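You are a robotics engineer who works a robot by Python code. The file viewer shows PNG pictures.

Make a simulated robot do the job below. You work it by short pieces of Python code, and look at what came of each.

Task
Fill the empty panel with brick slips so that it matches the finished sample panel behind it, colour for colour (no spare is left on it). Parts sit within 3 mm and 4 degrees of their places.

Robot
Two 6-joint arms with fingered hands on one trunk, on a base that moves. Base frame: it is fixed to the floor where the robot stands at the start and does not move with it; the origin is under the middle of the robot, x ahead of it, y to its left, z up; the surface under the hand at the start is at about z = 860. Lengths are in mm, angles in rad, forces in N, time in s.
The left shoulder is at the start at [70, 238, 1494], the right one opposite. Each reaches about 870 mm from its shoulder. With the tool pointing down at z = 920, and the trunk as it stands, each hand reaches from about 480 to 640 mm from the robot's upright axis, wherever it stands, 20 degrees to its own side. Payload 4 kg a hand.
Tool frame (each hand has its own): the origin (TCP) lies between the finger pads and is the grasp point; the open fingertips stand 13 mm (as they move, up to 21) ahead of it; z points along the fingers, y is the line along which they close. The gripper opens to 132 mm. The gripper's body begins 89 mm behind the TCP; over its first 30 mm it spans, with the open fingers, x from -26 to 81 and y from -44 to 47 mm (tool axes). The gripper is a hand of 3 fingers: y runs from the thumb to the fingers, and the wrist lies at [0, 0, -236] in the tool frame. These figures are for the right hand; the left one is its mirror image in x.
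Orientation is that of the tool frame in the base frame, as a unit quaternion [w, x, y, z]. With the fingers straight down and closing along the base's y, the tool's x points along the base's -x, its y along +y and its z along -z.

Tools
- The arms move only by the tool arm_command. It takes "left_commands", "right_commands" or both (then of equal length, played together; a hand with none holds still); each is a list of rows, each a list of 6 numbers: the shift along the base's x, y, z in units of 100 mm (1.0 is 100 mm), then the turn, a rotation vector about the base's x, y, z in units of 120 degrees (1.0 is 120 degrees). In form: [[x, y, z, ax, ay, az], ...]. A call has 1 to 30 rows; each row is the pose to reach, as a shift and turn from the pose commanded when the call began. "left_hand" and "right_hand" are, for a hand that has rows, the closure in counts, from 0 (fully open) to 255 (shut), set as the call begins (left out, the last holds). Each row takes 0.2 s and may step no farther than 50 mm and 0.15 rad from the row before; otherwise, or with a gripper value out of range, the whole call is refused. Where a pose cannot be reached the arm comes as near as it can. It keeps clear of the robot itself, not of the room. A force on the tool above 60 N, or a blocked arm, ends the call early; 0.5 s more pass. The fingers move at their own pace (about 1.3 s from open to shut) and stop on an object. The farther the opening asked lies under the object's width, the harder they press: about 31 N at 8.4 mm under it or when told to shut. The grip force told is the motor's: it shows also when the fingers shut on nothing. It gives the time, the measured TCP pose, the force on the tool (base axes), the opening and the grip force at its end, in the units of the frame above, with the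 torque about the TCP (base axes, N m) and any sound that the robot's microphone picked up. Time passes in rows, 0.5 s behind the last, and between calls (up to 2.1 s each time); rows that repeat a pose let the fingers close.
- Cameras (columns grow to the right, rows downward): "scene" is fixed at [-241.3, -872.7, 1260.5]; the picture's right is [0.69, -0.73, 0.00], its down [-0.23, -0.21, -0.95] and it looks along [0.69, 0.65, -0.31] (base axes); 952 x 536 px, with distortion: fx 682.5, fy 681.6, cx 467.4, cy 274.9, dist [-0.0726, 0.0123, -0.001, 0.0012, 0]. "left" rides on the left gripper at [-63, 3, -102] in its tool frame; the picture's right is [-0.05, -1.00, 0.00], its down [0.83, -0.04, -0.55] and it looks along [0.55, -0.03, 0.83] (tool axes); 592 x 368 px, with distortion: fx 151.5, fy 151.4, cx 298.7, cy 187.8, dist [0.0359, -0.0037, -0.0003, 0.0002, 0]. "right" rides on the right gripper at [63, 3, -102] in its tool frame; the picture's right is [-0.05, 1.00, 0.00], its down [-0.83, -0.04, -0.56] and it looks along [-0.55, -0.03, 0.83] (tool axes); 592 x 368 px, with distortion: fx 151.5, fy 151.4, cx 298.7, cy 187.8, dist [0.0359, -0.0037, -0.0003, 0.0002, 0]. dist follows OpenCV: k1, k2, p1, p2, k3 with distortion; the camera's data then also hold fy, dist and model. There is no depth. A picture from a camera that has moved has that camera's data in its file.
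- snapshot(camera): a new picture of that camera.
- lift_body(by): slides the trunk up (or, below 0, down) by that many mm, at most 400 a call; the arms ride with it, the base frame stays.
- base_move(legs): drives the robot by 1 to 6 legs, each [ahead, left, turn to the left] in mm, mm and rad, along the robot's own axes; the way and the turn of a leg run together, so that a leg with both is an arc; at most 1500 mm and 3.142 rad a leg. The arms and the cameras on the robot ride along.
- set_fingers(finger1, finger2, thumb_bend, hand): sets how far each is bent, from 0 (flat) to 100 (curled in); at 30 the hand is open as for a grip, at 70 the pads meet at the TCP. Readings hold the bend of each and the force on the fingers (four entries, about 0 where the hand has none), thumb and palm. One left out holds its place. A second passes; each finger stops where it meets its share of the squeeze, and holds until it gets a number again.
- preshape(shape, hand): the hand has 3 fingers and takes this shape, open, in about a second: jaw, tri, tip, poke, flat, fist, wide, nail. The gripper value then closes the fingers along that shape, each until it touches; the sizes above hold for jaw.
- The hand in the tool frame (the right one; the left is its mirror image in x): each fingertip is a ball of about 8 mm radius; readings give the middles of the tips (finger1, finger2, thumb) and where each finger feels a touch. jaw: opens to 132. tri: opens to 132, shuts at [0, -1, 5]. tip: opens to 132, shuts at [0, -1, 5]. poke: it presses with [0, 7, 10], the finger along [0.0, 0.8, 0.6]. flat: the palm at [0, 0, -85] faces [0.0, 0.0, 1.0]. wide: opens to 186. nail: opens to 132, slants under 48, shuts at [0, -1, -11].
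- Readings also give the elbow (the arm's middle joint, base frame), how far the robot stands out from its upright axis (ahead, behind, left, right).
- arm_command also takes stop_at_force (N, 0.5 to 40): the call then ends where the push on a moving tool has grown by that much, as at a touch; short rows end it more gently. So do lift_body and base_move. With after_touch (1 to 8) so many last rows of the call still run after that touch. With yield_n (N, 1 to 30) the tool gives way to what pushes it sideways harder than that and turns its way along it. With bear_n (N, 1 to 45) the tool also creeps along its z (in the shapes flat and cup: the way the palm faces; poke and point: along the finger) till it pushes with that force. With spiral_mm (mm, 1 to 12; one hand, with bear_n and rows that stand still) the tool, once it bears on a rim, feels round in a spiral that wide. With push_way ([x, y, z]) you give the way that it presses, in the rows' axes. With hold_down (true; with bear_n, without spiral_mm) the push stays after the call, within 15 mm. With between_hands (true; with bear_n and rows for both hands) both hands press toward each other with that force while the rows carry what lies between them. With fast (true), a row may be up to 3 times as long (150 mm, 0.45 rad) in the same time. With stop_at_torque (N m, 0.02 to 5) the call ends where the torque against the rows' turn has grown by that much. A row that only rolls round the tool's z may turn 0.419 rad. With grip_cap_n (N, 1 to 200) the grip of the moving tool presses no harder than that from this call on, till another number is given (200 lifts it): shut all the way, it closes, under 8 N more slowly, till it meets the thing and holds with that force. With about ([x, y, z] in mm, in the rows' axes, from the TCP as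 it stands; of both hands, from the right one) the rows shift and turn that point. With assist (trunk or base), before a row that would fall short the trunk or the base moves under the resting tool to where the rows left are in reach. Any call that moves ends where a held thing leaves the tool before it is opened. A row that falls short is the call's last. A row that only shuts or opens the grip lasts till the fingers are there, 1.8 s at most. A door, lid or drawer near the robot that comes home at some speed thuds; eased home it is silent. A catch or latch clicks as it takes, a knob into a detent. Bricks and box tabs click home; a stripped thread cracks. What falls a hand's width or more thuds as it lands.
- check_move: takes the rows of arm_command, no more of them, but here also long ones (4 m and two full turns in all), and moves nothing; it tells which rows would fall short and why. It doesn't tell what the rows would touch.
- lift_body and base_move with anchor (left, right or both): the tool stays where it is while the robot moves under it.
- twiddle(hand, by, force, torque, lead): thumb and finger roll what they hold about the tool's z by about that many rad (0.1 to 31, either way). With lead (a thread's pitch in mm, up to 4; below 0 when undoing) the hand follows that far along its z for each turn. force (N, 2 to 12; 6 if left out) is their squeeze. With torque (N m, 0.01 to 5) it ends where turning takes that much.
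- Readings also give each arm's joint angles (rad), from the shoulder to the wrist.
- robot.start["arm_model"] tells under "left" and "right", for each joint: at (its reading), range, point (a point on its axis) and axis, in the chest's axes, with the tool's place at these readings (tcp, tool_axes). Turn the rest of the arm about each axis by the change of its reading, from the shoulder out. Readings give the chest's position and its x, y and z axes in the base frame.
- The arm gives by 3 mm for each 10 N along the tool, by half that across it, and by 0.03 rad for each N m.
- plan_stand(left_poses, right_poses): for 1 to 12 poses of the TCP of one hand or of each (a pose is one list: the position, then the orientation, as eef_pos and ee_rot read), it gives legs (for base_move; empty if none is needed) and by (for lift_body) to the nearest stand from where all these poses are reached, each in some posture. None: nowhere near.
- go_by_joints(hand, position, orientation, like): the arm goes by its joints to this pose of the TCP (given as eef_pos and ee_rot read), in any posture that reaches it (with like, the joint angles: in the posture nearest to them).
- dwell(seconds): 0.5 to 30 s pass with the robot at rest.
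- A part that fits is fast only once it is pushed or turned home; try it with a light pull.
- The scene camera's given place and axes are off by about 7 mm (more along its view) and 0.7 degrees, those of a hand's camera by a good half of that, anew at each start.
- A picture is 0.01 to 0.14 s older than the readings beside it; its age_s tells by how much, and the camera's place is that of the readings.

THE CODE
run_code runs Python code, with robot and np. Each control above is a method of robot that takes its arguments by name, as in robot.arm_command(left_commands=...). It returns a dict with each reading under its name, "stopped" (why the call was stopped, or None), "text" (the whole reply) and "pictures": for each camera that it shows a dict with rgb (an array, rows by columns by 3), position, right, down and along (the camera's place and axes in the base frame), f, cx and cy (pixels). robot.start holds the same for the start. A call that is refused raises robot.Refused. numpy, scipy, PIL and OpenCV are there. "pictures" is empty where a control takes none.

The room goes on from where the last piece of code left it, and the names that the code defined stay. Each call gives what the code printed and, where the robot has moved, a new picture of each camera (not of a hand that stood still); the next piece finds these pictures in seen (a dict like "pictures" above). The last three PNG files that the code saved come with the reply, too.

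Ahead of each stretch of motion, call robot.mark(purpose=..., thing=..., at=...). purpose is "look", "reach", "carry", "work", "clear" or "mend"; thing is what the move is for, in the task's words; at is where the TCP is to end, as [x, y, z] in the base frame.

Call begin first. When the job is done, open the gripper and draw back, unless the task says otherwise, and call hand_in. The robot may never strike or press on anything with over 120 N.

Request:
begin()

```text
The code runs in /workdir/runs/start0.
t: 0.0
left_eef_pos: [535.2, 314.9, 1092.6]
left_ee_rot: [-0.001, -0.001, 1.0, 0.001]
left_force: [-0.6, -0.3, 0.2]
left_torque: [0.02, -0.02, -0.02]
left_finger_gap: 131.6
left_grasp_force: 0.0
left_shape: jaw
left_bend: [30.0, 30.0, 30.0]
left_finger forces: [0.0, 0.0, 0.0, 0.0, 0.0, 0.0]
left_fingertips: [[-11.8, 74.2, 5.4], [12.0, 73.8, 3.7], [-0.4, -74.6, 3.9]]
left_joint angles: [0.449, 0.216, 0.0, 1.552, 0.215, -1.998, 1.566]
left_elbow: [233.4, 305.2, 1224.0]
right_eef_pos: [602.6, -149.1, 1067.1]
right_ee_rot: [0.0, 0.0, 1.0, 0.0]
right_force: [0.3, -0.2, 0.2]
right_torque: [-0.02, -0.01, 0.0]
right_finger_gap: 132.1
right_grasp_force: 0.1
right_shape: jaw
right_bend: [30.0, 30.0, 30.0]
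right_finger forces: [0.0, 0.1, 0.0, 0.0, 0.1, 0.0]
right_fingertips: [[11.9, 74.5, 5.6], [-11.7, 74.4, 4.6], [-0.2, -75.1, 3.4]]
right_joint angles: [0.656, -0.183, 0.0, 1.134, -0.148, -1.794, -1.492]
right_elbow: [284.7, -179.5, 1264.6]
trunk travel left (down, up): [-940.0, 0.0]
robot x, y, heading: [-1.4, -2.0, 0.0]
stands out: [643.0, 235.0, 398.0, 301.0]
chest position: [5.9, 1.7, 1494.0]
chest axes: [[1.0, 0.0, -0.0032], [0.0, 1.0, -0.0006], [0.0032, 0.0006, 1.0]]
at 0 s; pictures: scene, right, left
```

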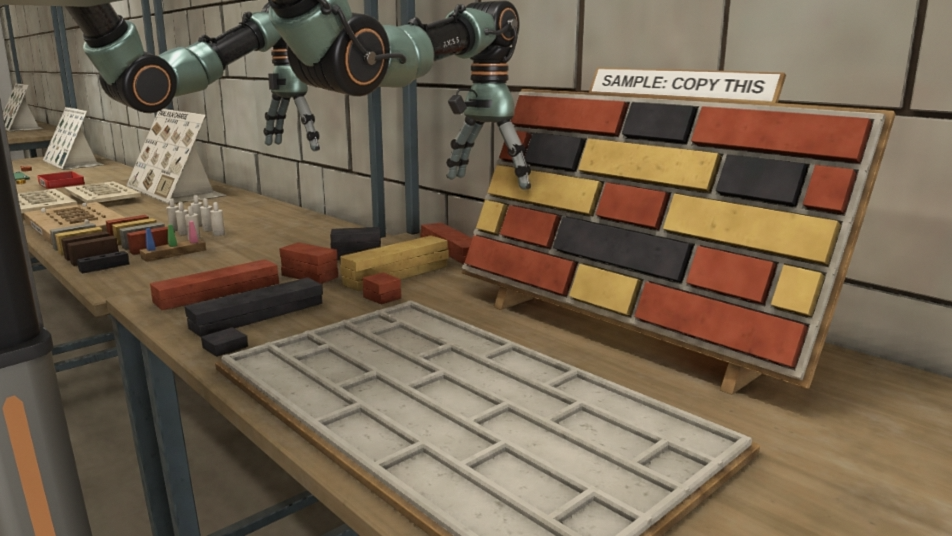

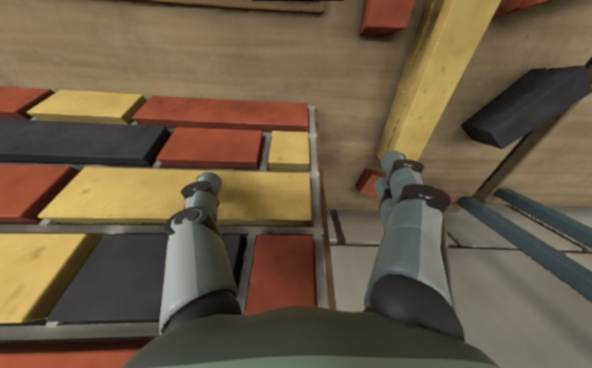

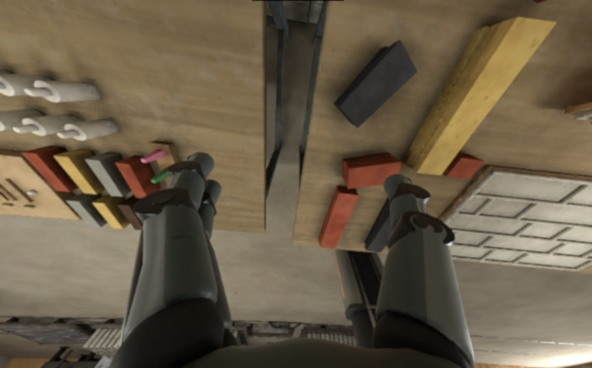

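```python
import cv2, json
from PIL import Image
S=robot.start
print(S.keys())
for k,p in S['pictures'].items():
    print(k,{a:(b if a!='rgb' else b.shape) for a,b in p.items()})
print(json.dumps(S['arm_model'],default=lambda o:o.tolist()))
def crop(rgb,x0,y0,x1,y1,s,name):
    im=cv2.resize(rgb[y0:y1,x0:x1],None,fx=s,fy=s,interpolation=cv2.INTER_CUBIC)
    Image.fromarray(im).save(name)
sc=S['pictures']['scene']['rgb']
crop(sc,130,200,490,380,4,'a.png')
crop(sc,440,60,910,410,3,'b.png')
crop(sc,200,280,780,536,3,'c.png')
```

```text
dict_keys(['stopped', 'text', 't', 'left_eef_pos', 'left_ee_rot', 'left_force', 'left_torque', 'left_finger_gap', 'left_grasp_force', 'left_shape', 'left_bend', 'left_finger forces', 'left_fingertips', 'left_joint angles', 'left_elbow', 'right_eef_pos', 'right_ee_rot', 'right_force', 'right_torque', 'right_finger_gap', 'right_grasp_force', 'right_shape', 'right_bend', 'right_finger forces', 'right_fingertips', 'right_joint angles', 'right_elbow', 'trunk travel left (down, up)', 'robot x, y, heading', 'stands out', 'chest position', 'chest axes', 'pictures', 'arm_model'])
scene {'position': array([-241.3, -872.7, 1260.5]), 'right': array([ 0.6856, -0.728 ,  0.    ]), 'down': array([-0.226 , -0.2128, -0.9506]), 'along': array([ 0.6921,  0.6517, -0.3104]), 'f': 682.5, 'cx': 467.4, 'cy': 274.9, 'fy': 681.6, 'dist': array([-0.0726,  0.0123, -0.001 ,  0.0012,  0.    ]), 'model': 'radial', 'age_s': 0.042, 'rgb': (536, 952, 3)}
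right {'position': array([ 540.3, -145.7, 1168. ]), 'right': array([ 0.0517,  0.9987, -0.0011]), 'down': array([ 0.8326, -0.0426,  0.5521]), 'along': array([ 0.5514, -0.0295, -0.8337]), 'f': 151.5, 'cx': 298.7, 'cy': 187.8, 'fy': 151.4, 'dist': array([ 0.0359, -0.0037, -0.0003,  0.0002,  0.    ]), 'model': 'radial', 'age_s': 0.024, 'rgb': (368, 592, 3)}
left {'position': array([ 598.2,  318.3, 1192.7]), 'right': array([ 5.230e-02, -9.987e-01,  1.000e-04]), 'down': array([-0.8301, -0.0434,  0.5559]), 'along': array([-0.5552, -0.0291, -0.8312]), 'f': 151.5, 'cx': 298.7, 'cy': 187.8, 'fy': 151.4, 'dist': array([ 0.0359, -0.0037, -0.0003,  0.0002,  0.    ]), 'model': 'radial', 'age_s': 0.037, 'rgb': (368, 592, 3)}
{"left": {"at": [0.44925, 0.21694, 0.0, 1.5509, 0.21485, -1.99875, 1.56591], "range": [[-1.15192, 2.96706], [-0.40143, 2.56563], [0.0, 0.0], [0.03491, 2.51327], [-2.86234, 2.86234], [-2.00713, 2.00713], [-3.00197, 3.00197]], "point": [[65.3, 167.0, 0.7], [65.3, 236.8, 0.8], [106.3, 257.6, -83.7], [229.0, 306.0, -267.6], [332.9, 312.8, -251.8], [527.6, 313.7, -161.8], [527.9, 313.7, -216.8]], "axis": [[0.0, -1.0, -0.0006], [0.8994, -0.0003, 0.4371], [0.0, 0.0, 0.0], [0.0941, -0.9764, -0.1942], [-0.9077, -0.004, -0.4196], [0.0048, -1.0, -0.0007], [-0.005, -0.0007, 1.0]], "slides": [false, false, false, false, false, false, false], "tcp": [528.8, 313.9, -398.1], "tool_axes": [[-1.0, 0.0001, -0.005], [0.0001, 1.0, 0.0007], [0.005, 0.0007, -1.0]]}, "right": {"at": [0.65607, -0.18239, 0.0, 1.13429, -0.14783, -1.7942, -1.49226], "range": [[-1.15192, 2.96706], [-0.40143, 2.56563], [0.0, 0.0], [0.03491, 2.51327], [-2.86234, 2.86234], [-2.00713, 2.00713], [-3.00197, 3.00197]], "point": [[65.3, -168.7, 0.6], [65.3, -238.5, 0.5], [123.2, -221.0, -74.2], [282.0, -180.2, -230.3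], [386.4, -167.6, -236.2], [594.6, -151.2, -187.7], [594.9, -151.1, -242.7]], "axis": [[0.0, -1.0, -0.0006], [-0.7905, 0.0004, -0.6125], [0.0, 0.0, 0.0], [0.1111, -0.9833, -0.144], [0.971, 0.0766, 0.2265], [0.0787, -0.9969, -0.0005], [0.0051, 0.0009, -1.0]], "slides": [false, false, false, false, false, false, false], "tcp": [595.8, -150.9, -424.0], "tool_axes": [[-1.0, -0.0002, -0.0051], [-0.0002, 1.0, 0.0009], [0.0051, 0.0009, -1.0]]}}
at 0 s; pictures: a.png, b.png, c.png
```

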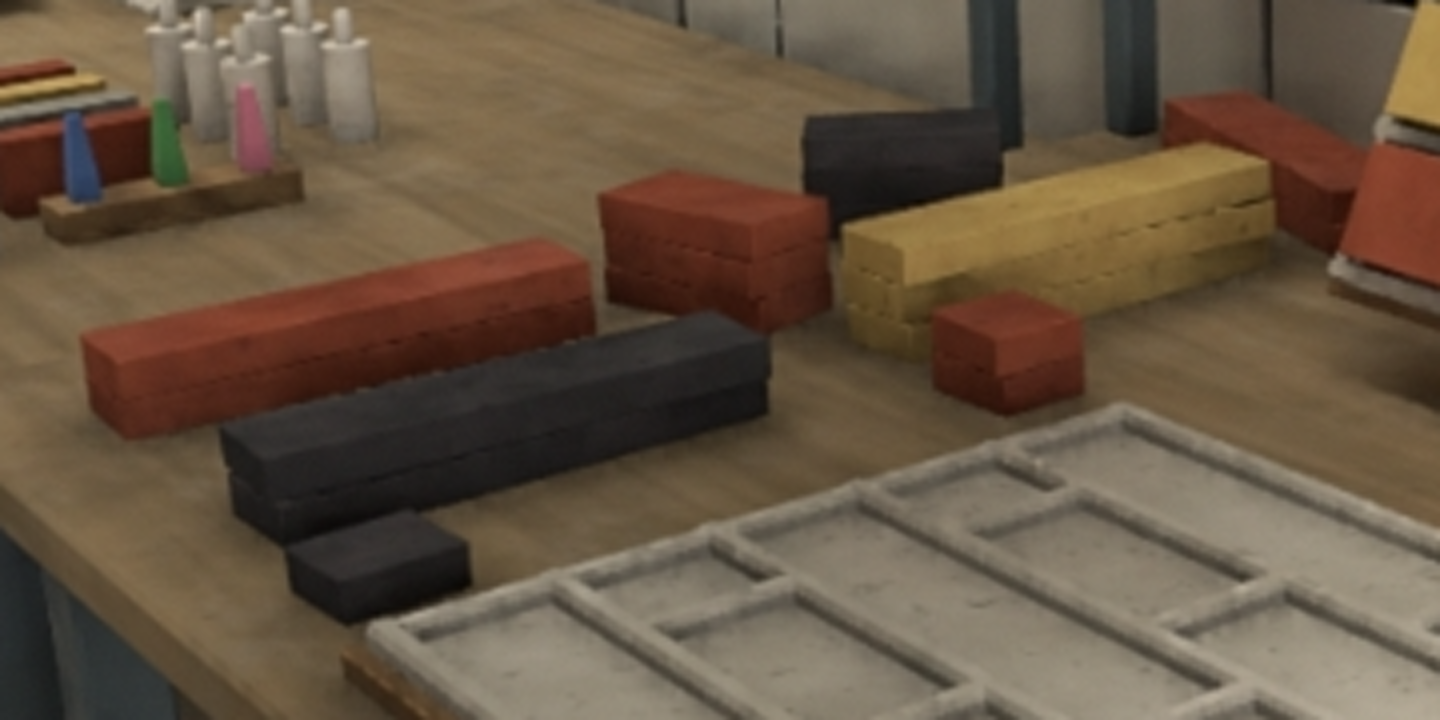

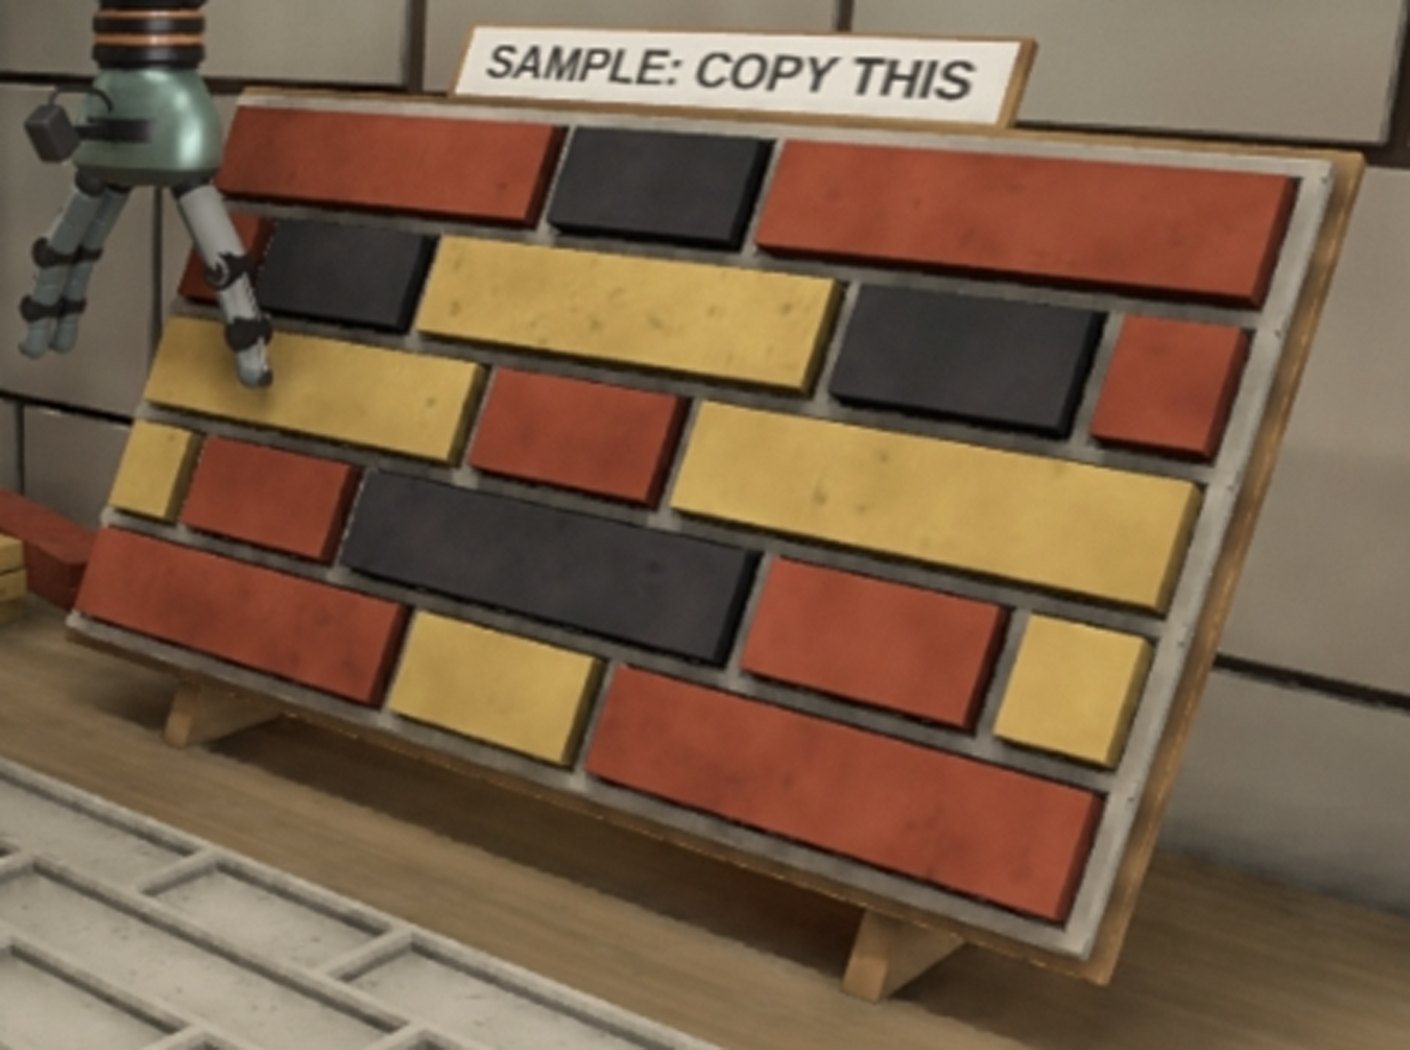

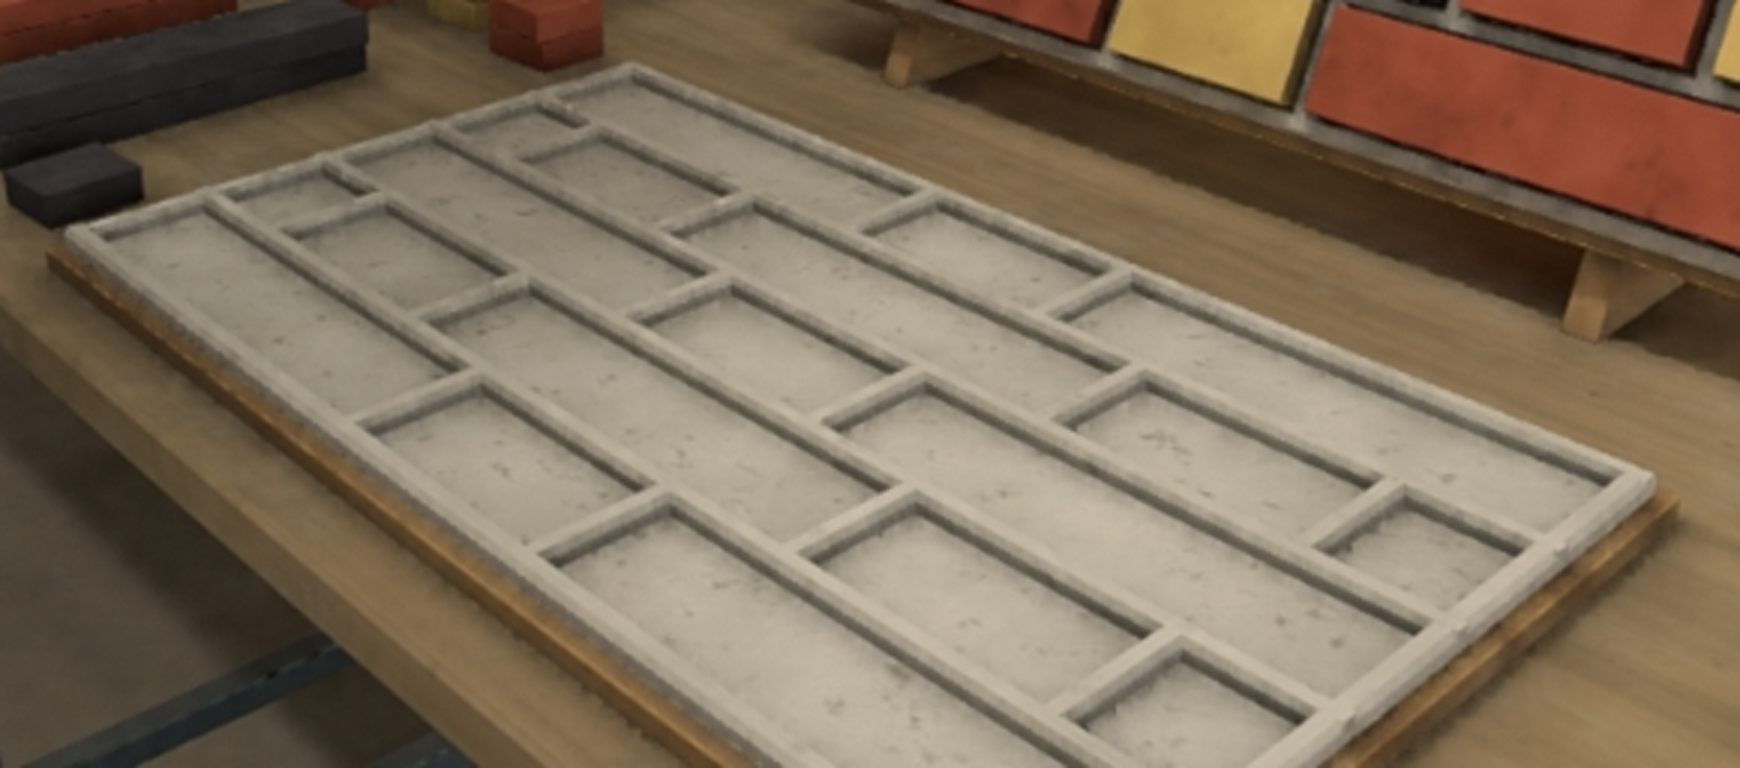

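```python
from scipy.spatial.transform import Rotation as Rot
def camK(p):
    return np.array([[p['f'],0,p['cx']],[0,p['fy'],p['cy']],[0,0,1.]])
def camR(p):
    R=np.array([p['right'],p['down'],p['along']],float)
    u,s,vt=np.linalg.svd(R); return u@vt
def proj(p,X):
    X=np.asarray(X,float); sh=X.shape[:-1]
    Xc=(X.reshape(-1,3)-p['position'])@camR(p).T
    z=Xc[:,2]; x=Xc[:,0]/z; y=Xc[:,1]/z
    k1,k2,p1,p2,k3=p['dist']; r2=x*x+y*y
    d=1+k1*r2+k2*r2*r2+k3*r2**3
    u=(x*d+2*p1*x*y+p2*(r2+2*x*x))*p['f']+p['cx']
    v=(y*d+p1*(r2+2*y*y)+2*p2*x*y)*p['fy']+p['cy']
    bad=(z<=1)|(r2>7)
    u[bad]=-1e4; v[bad]=-1e4
    return np.stack([u,v],-1).reshape(sh+(2,))
def ray(p,uv):
    uv=np.asarray(uv,float).reshape(-1,1,2)
    n=cv2.undistortPointsIter(uv,camK(p),np.array(p['dist']),None,None,(3,100,1e-10)).reshape(-1,2)
    d=np.c_[n,np.ones(len(n))]@camR(p)
    return d/np.linalg.norm(d,axis=1)[:,None]
def bp(p,uv,z):
    d=ray(p,uv); t=(z-p['position'][2])/d[:,2]
    return p['position']+d*t[:,None]
def ortho(p,z,xr,yr,s,name=None,grid=50):
    # picture: up = +x, left = +y
    xs=np.arange(xr[1],xr[0],-1/s); ys=np.arange(yr[1],yr[0],-1/s)
    X,Y=np.meshgrid(xs,ys,indexing='ij')
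    uv=proj(p,np.stack([X,Y,np.full_like(X,z)],-1)).astype(np.float32)
    im=cv2.remap(p['rgb'],uv[...,0],uv[...,1],cv2.INTER_CUBIC)
    if grid:
        for x in np.arange(np.ceil(xr[0]/grid)*grid,xr[1],grid):
            r=int(round((xr[1]-x)*s)); cv2.putText(im,str(int(x)),(2,r-2),0,0.45,(0,255,255),1)
            for y in np.arange(np.ceil(yr[0]/grid)*grid,yr[1],grid):
                c=int(round((yr[1]-y)*s)); cv2.drawMarker(im,(c,r),(0,255,255),0,6,1)
        for y in np.arange(np.ceil(yr[0]/grid)*grid,yr[1],grid):
            c=int(round((yr[1]-y)*s)); cv2.putText(im,str(int(y)),(c+2,12),0,0.45,(0,255,255),1)
    if name: Image.fromarray(im).save(name)
    return im
P0=S['pictures']
ortho(P0['scene'],860,(100,950),(-800,400),1.2,'a.png')
ortho(P0['left'],860,(100,950),(-800,400),1.2,'b.png')
ortho(P0['right'],860,(100,950),(-800,400),1.2,'c.png');
```

```text
at 0 s; pictures: a.png, b.png, c.png
```

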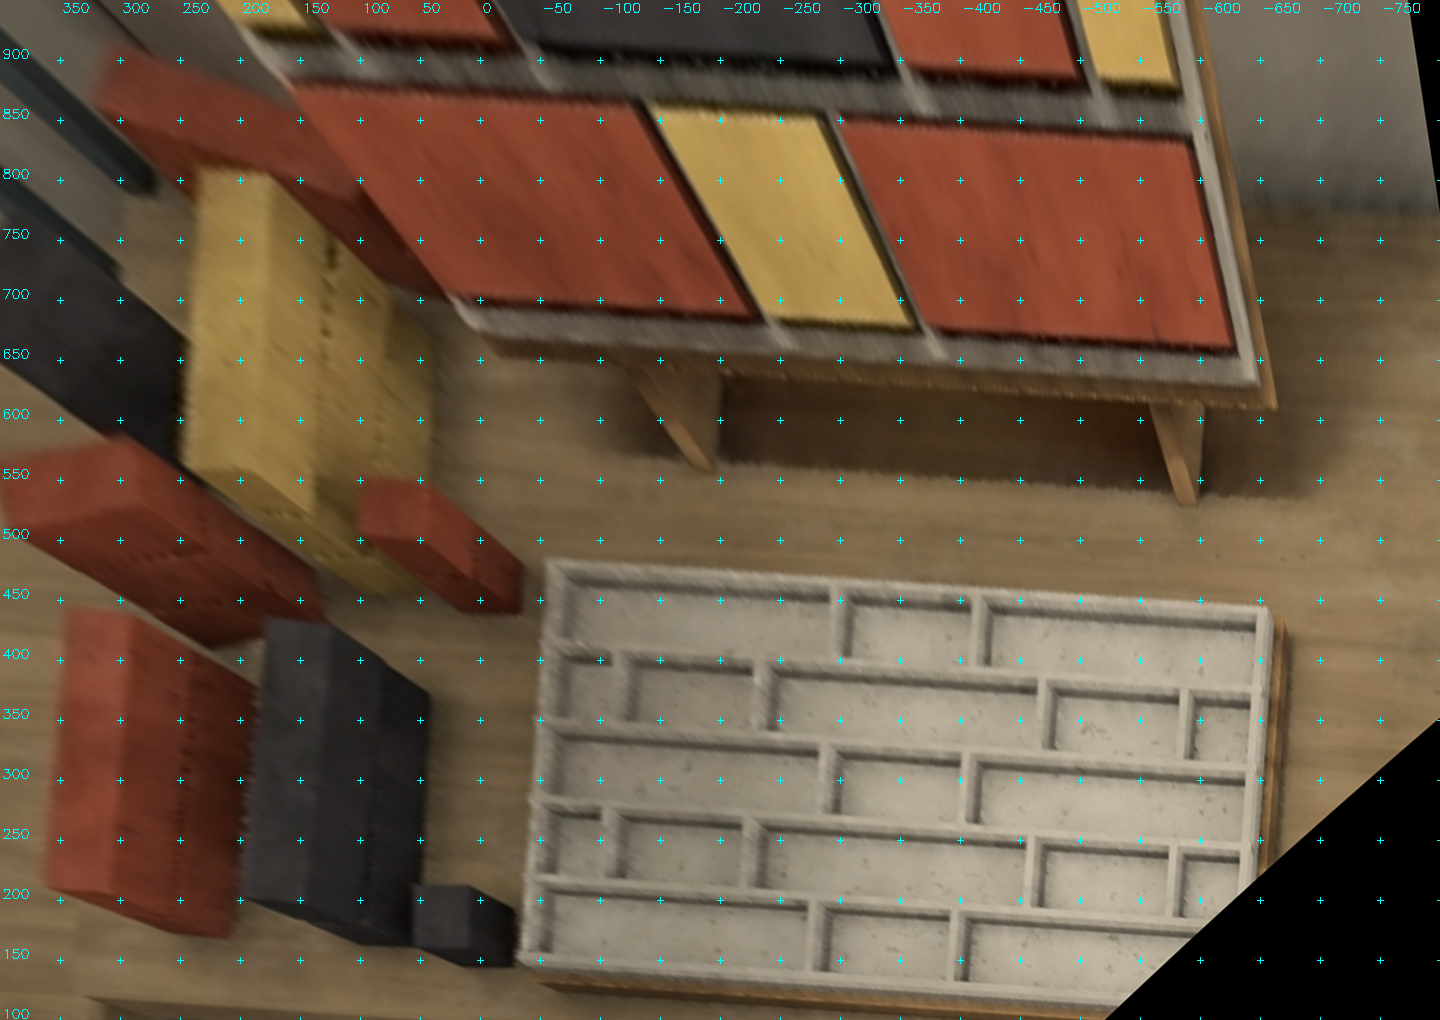

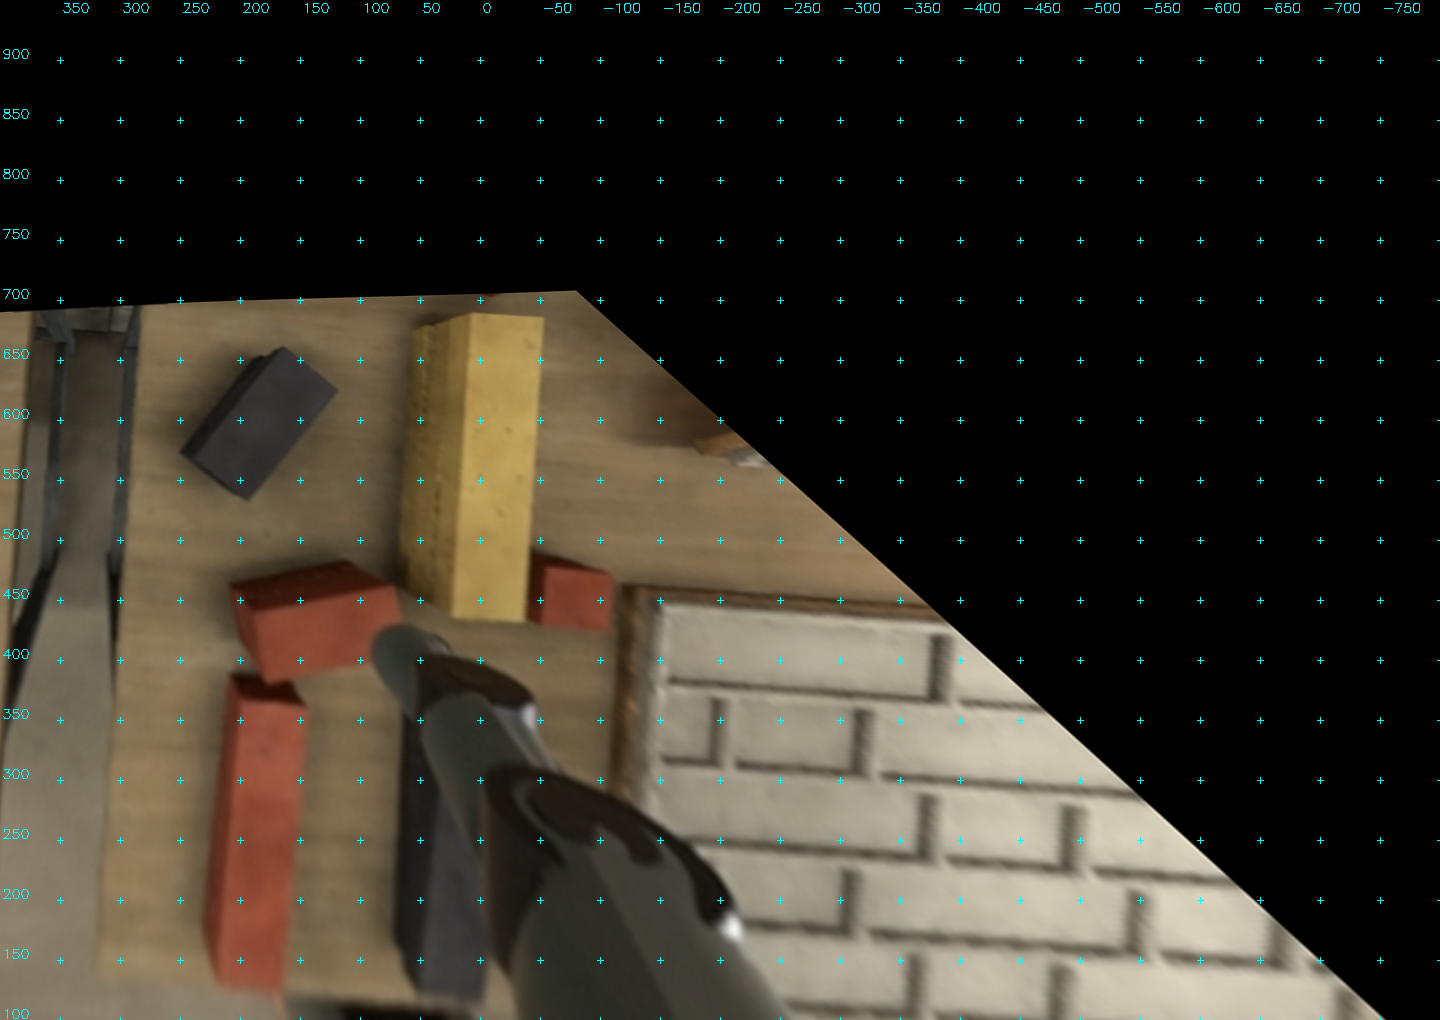

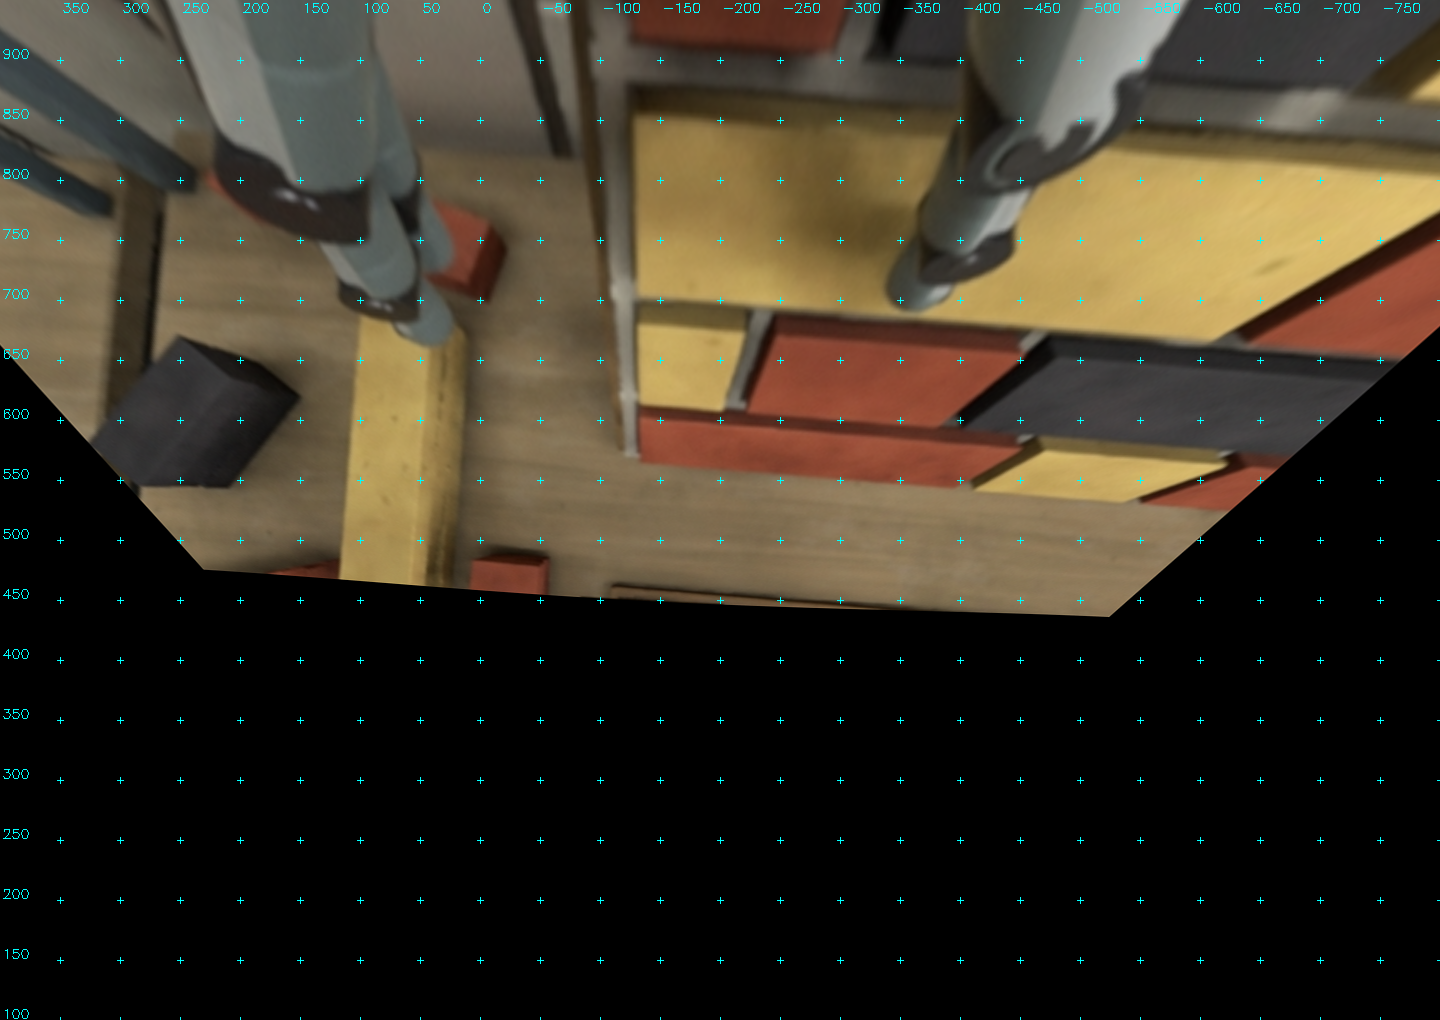

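```python
crop(P0['left']['rgb'],0,0,592,368,2.6,'a.png')
crop(P0['right']['rgb'],0,0,592,368,2.6,'b.png')
crop(sc,0,100,260,320,5,'c.png')
```

```text
at 0 s; pictures: a.png, b.png, c.png
```

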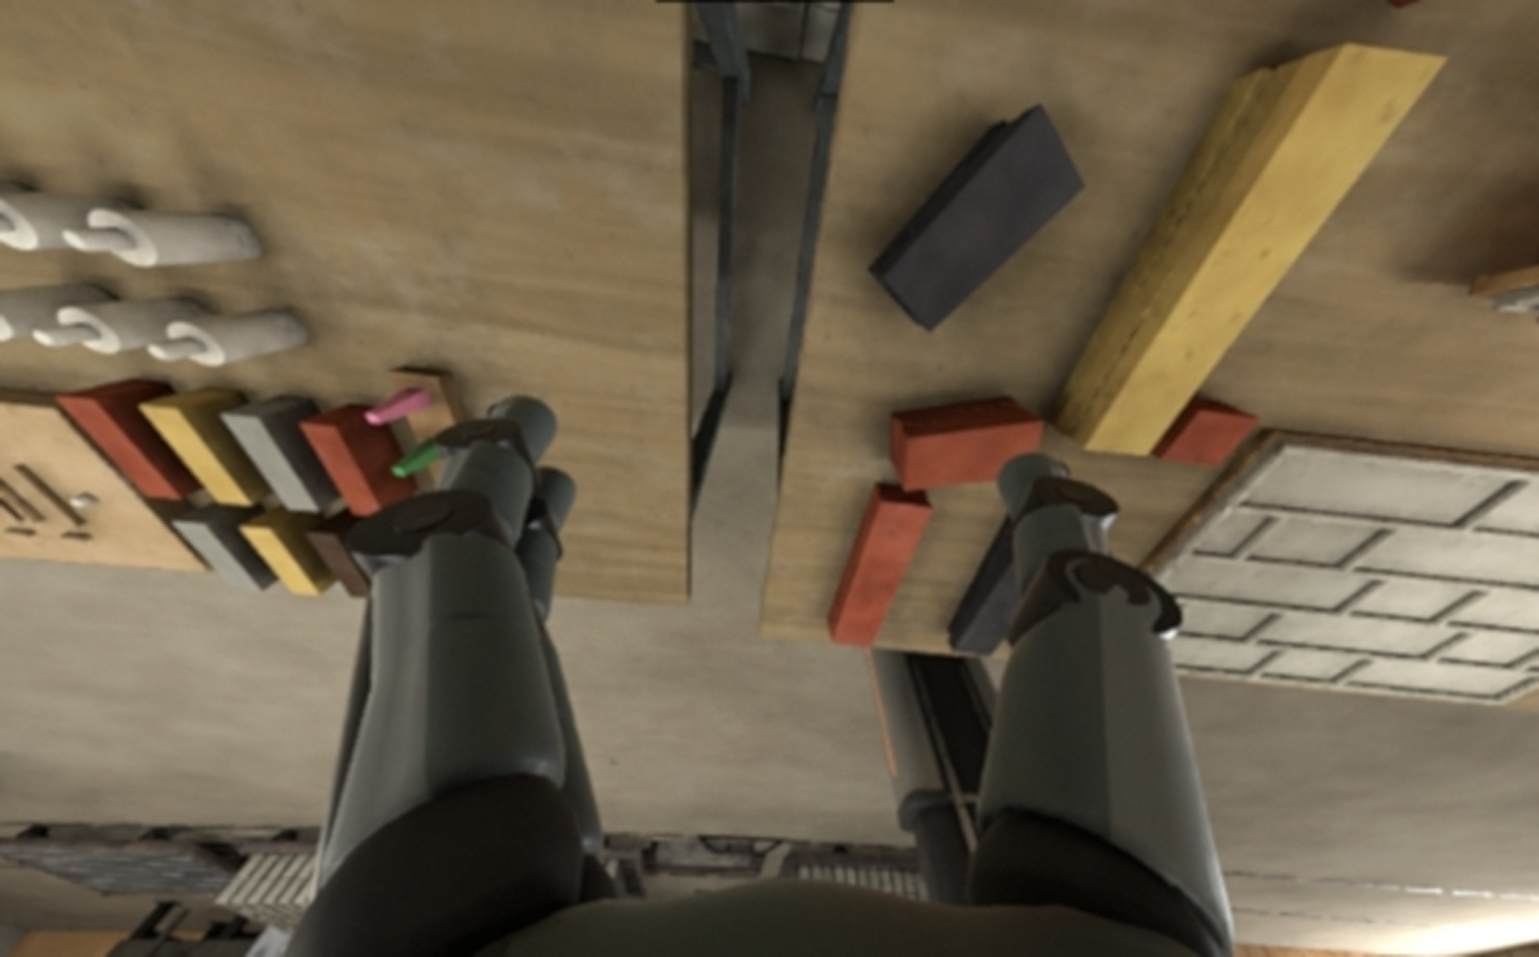

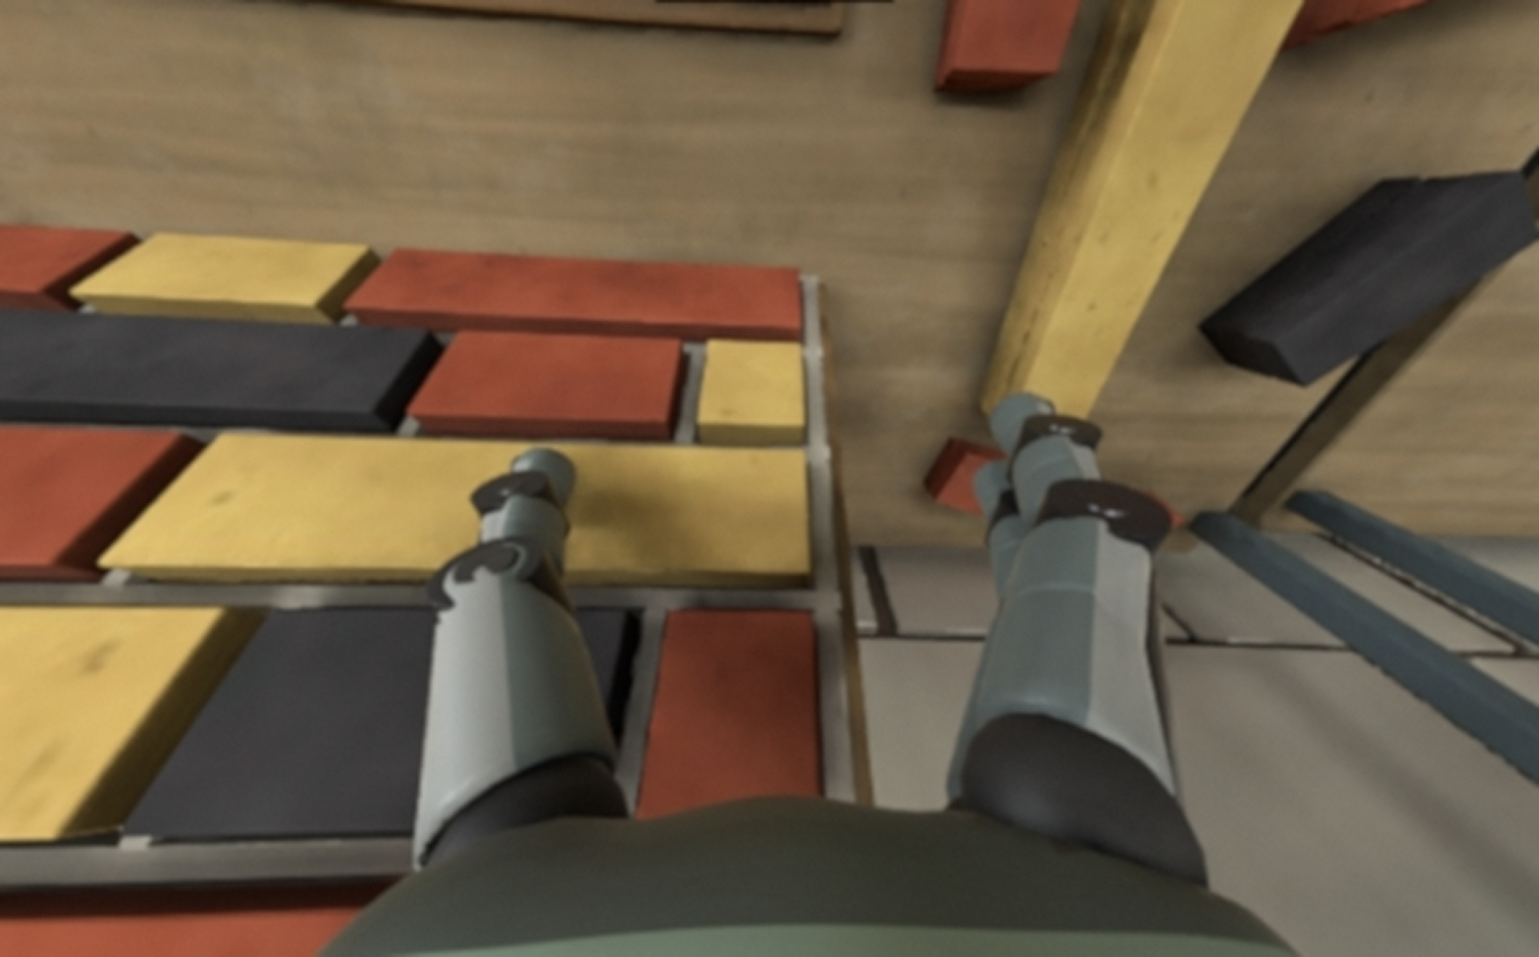

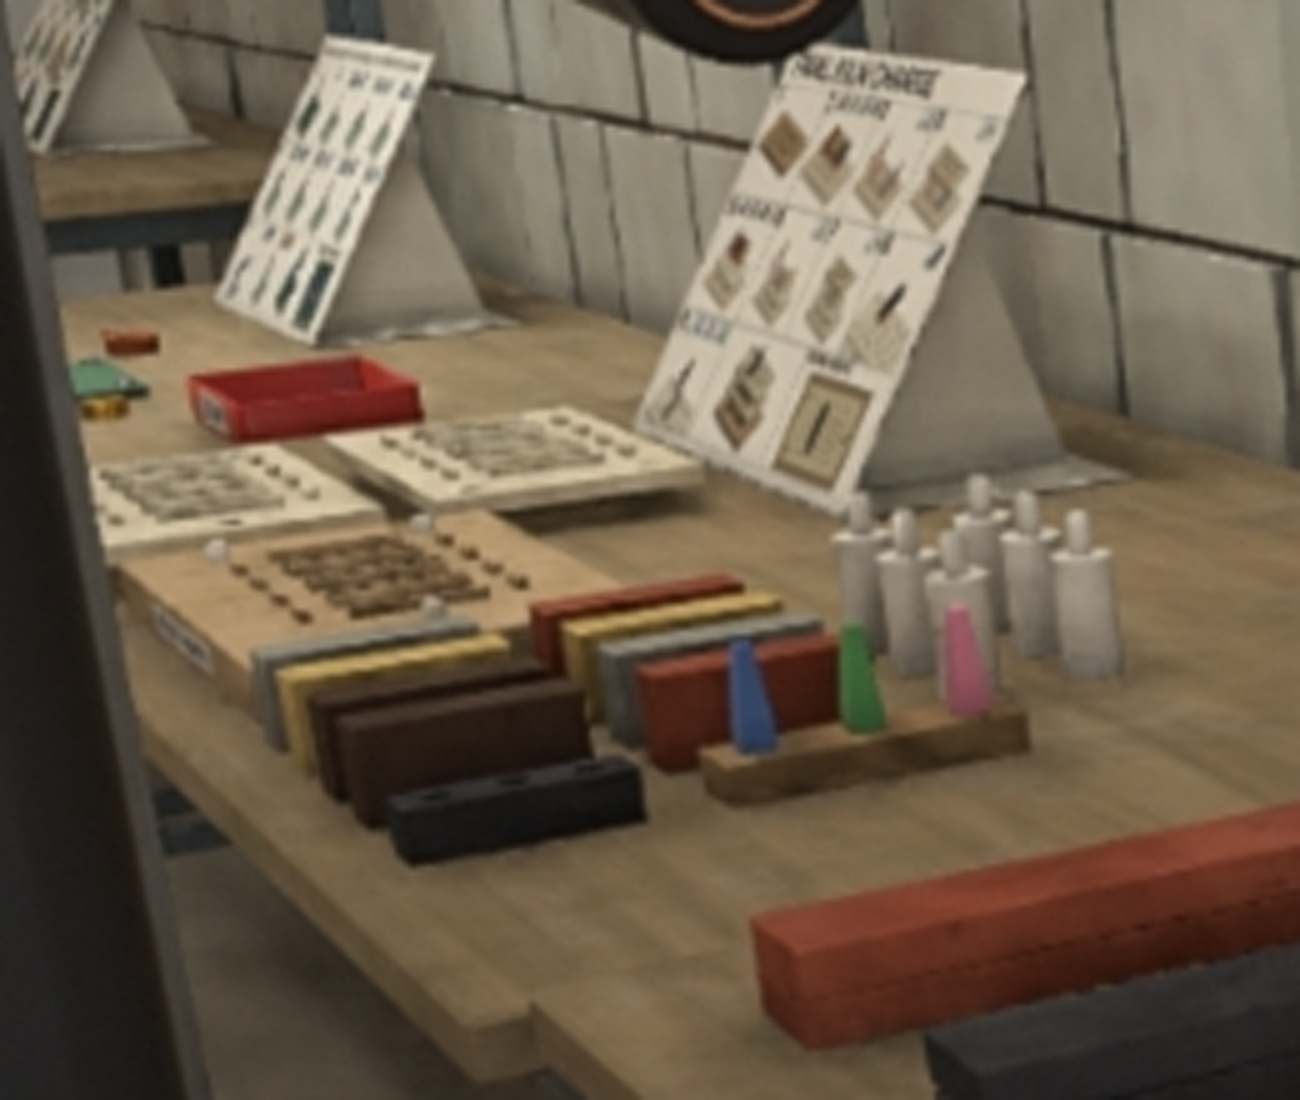

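```python
from scipy.optimize import least_squares
AM=S['arm_model']
def rotm(ax,a):
    ax=np.asarray(ax,float); n=np.linalg.norm(ax)
    if n<1e-9: return np.eye(3)
    ax=ax/n; K=np.array([[0,-ax[2],ax[1]],[ax[2],0,-ax[0]],[-ax[1],ax[0],0]])
    return np.eye(3)+np.sin(a)*K+(1-np.cos(a))*K@K
def fk(h,q,full=False):
    m=AM[h]; R=np.eye(3); t=np.zeros(3); pts=[]
    for i in range(7):
        p=np.array(m['point'][i]); pts.append(R@p+t)
        Ri=rotm(m['axis'][i],q[i]-m['at'][i])
        t=R@(p-Ri@p)+t; R=R@Ri
    T=R@np.array(m['tcp'])+t; RT=R@np.array(m['tool_axes']).T
    return (T,RT,pts) if full else (T,RT)
def Rdown(yaw):
    return rotm([0,0,1],yaw)@np.diag([-1.,1,-1])
def ik(h,pos,R,q0=None):
    m=AM[h]; idx=[0,1,3,4,5,6]
    lo=np.array([m['range'][i][0] for i in idx]); hi=np.array([m['range'][i][1] for i in idx])
    q0=np.array(m['at'] if q0 is None else q0,float)
    def f(x):
        q=np.zeros(7); q[idx]=x; T,RT=fk(h,q)
        return np.r_[T-pos,200*Rot.from_matrix(RT@R.T).as_rotvec()]
    r=least_squares(f,np.clip(q0[idx],lo+1e-4,hi-1e-4),bounds=(lo,hi),max_nfev=40)
    q=np.zeros(7); q[idx]=r.x
    return q,np.linalg.norm(r.fun),np.minimum(r.x-lo,hi-r.x)
import time
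t0=time.time()
for h in ['right']:
  for dz in [0,-100,-200]:
    print(h,dz,'rows x, cols y from 300 to -900')
    for x in range(750,149,-50):
        s=''
        for y in range(300,-901,-50):
            q,e,mg=ik(h,np.array([x,y,900-1494-dz]),Rdown(0))
            s+= '#' if e<1 else '.'
        print(x,s)
print(time.time()-t0)
```

```text
right 0 rows x, cols y from 300 to -900
750 .........................
700 .........................
650 .........................
600 .........................
550 .......#########.........
500 .......##########........
450 ........###########......
400 ........############.....
350 .........###########.....
300 .........############....
250 .........############....
200 ..........############...
150 ..........############...
right -100 rows x, cols y from 300 to -900
750 .........................
700 .........................
650 ...........#.............
600 ......##########.........
550 .......###########.......
500 ........###########......
450 .........###########.....
400 .........############....
350 ..........############...
300 ..........############...
250 ..........#####.....##...
200 ..........####.......##..
150 ..........####........#..
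right -200 rows x, cols y from 300 to -900
750 .........................
700 .........................
650 .......########..........
600 .......###########.......
550 ........###########......
500 ..............######.....
450 ..............#######....
400 .............#########...
350 .............##.....##...
300 ............##.......##..
250 ......................#..
200 .........................
150 .......................#.
93.05738949775696
at 0 s; pictures: none, as the robot has not moved
```

```python
IDX=[0,1,3,4,5,6]
def fkJ(h,q):
    m=AM[h]; R=np.eye(3); t=np.zeros(3); pts=[]; axs=[]
    for i in IDX:
        p=np.array(m['point'][i]); a=np.array(m['axis'][i]); pts.append(R@p+t); axs.append(R@a)
        Ri=rotm(a,q[i]-m['at'][i]); t=R@(p-Ri@p)+t; R=R@Ri
    T=R@np.array(m['tcp'])+t; RT=R@np.array(m['tool_axes']).T
    pts=np.array(pts); axs=np.array(axs)
    J=np.vstack([np.cross(axs,T-pts).T,200*axs.T])
    return T,RT,J,pts
def ik(h,pos,R,q0=None):
    m=AM[h]; lo=np.array([m['range'][i][0] for i in IDX]); hi=np.array([m['range'][i][1] for i in IDX])
    q=np.array(m['at'] if q0 is None else q0,float)
    for it in range(25):
        T,RT,J,pts=fkJ(h,q)
        e=np.r_[pos-T,200*Rot.from_matrix(R@RT.T).as_rotvec()]
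        if np.linalg.norm(e)<0.2: break
        dq=np.linalg.solve(J.T@J+25*np.eye(6),J.T@e); mx=np.abs(dq).max()
        if mx>0.5: dq*=0.5/mx
        q[IDX]+=dq
    return q,np.linalg.norm(e),np.minimum(q[IDX]-lo,hi-q[IDX])
def tri(obs):
    A=np.zeros((3,3)); b=np.zeros(3); L=[]
    for p,uv in obs:
        d=ray(p,uv)[0]; M=np.eye(3)-np.outer(d,d); A+=M; b+=M@p['position']; L.append((M,p['position']))
    X=np.linalg.solve(A,b); return X.round(1),[round(np.linalg.norm(M@(X-c)),1) for M,c in L]
def U(u,v,s,x0=0,y0=0): return ((u+.5)/s-.5+x0,(v+.5)/s-.5+y0)
print('panel far-left',tri([(P0['scene'],U(632,63,3,200,280)),(P0['left'],U(1287,446,2.6))]))
print('yellow near right top',tri([(P0['scene'],U(905,250,4,130,200)),(P0['left'],U(1150,453,2.6))]))
print('yellow near left top',tri([(P0['scene'],U(843,226,4,130,200)),(P0['left'],U(1083,448,2.6))]))
print('yellow far right top',tri([(P0['scene'],U(1270,160,4,130,200)),(P0['left'],U(1445,57,2.6))]))
print('yellow far left top',tri([(P0['scene'],U(1205,142,4,130,200)),(P0['left'],U(1343,43,2.6))]))
print('red near left top',tri([(P0['scene'],U(82,334,4,130,200)),(P0['left'],U(832,640,2.6))]))
print('red far right top',tri([(P0['scene'],U(590,262,4,130,200)),(P0['left'],U(932,507,2.6))]))
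print('table corner',tri([(P0['scene'],U(530,995,5,0,100)),(P0['left'],U(762,636,2.6))]))
for tgt in [(300,-300,900),(200,-300,900),(350,-150,900),(250,-550,900),(450,-100,900)]:
    d=(np.array(tgt)-S['right_eef_pos'])/100
    r=robot.check_move(right_commands=[[d[0],d[1],0,0,0,0],[d[0],d[1],d[2],0,0,0]]); print(tgt,r['text'])
```

```text
panel far-left (array([ 452.1, -106.6,  885.1]), [np.float64(10.2), np.float64(10.2)])
yellow near right top (array([455. ,  32.8, 918.4]), [np.float64(11.3), np.float64(11.3)])
yellow near left top (array([457. ,  81.8, 917.6]), [np.float64(10.0), np.float64(10.0)])
yellow far right top (array([663.6,  25.4, 921.4]), [np.float64(7.6), np.float64(7.6)])
yellow far left top (array([666.5,  73.1, 920.9]), [np.float64(7.7), np.float64(7.7)])
red near left top (array([170.6, 232.2, 895.3]), [np.float64(8.1), np.float64(8.1)])
red far right top (array([378.5, 167.7, 896.6]), [np.float64(9.7), np.float64(9.7)])
table corner (array([122. , 318.2, 858.4]), [np.float64(8.3), np.float64(8.3)])
(300, -300, 900) right hand would fall short: row 1 (row 1: joint 5 at its end (1 is at the shoulder); short by 203.0 mm and 0.0 rad; another posture of the arm reaches the last pose; with assist the robot looks for a place from which the rows are in reach)
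right fingertips at the last pose, as now bent (base frame): [[286.0, -227.0, 895.0], [310.0, -227.0, 895.0], [298.0, -376.0, 896.0]]
(200, -300, 900) right hand would fall short: row 1 (row 1: joint 5 at its end (1 is at the shoulder); short by 295.0 mm and 0.0 rad; another posture of the arm reaches the last pose; with assist the robot looks for a place from which the rows are in reach)
right fingertips at the last pose, as now bent (base frame): [[186.0, -227.0, 895.0], [210.0, -227.0, 895.0], [198.0, -376.0, 896.0]]
(350, -150, 900) right hand would fall short: row 1, 2 (row 1: the arm would meet the robot's body; short by 202.0 mm and 0.0 rad; no clear posture reaches the last pose from here; it does with the base 71.0 mm ahead and 71.0 to the left; it does with the tool turned by [0.192, 0.192, 0.0] rad about the base axes; with assist the robot looks for a place from which the rows are in reach)
right fingertips at the last pose, as now bent (base frame): [[336.0, -77.0, 895.0], [360.0, -77.0, 895.0], [348.0, -226.0, 896.0]]
(250, -550, 900) right hand would fall short: row 1, 2 (row 1: the arm can't take that pose from this posture; short by 132.0 mm and 0.0 rad; another posture of the arm reaches the last pose; with assist the robot looks for a place from which the rows are in reach)
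right fingertips at the last pose, as now bent (base frame): [[236.0, -477.0, 895.0], [260.0, -477.0, 895.0], [248.0, -626.0, 896.0]]
(450, -100, 900) right hand would fall short: row 1, 2 (row 1: the arm would meet the robot's body; short by 122.0 mm and 0.0 rad; no clear posture reaches the last pose from here; it does with the base 0.0 mm ahead and 100.0 to the left; it does with the tool turned by [0.524, 0.0, 0.0] rad about the base axes; with assist the robot looks for a place from which the rows are in reach)
right fingertips at the last pose, as now bent (base frame): [[436.0, -27.0, 895.0], [460.0, -27.0, 895.0], [448.0, -176.0, 896.0]]
at 0 s; pictures: scene
```

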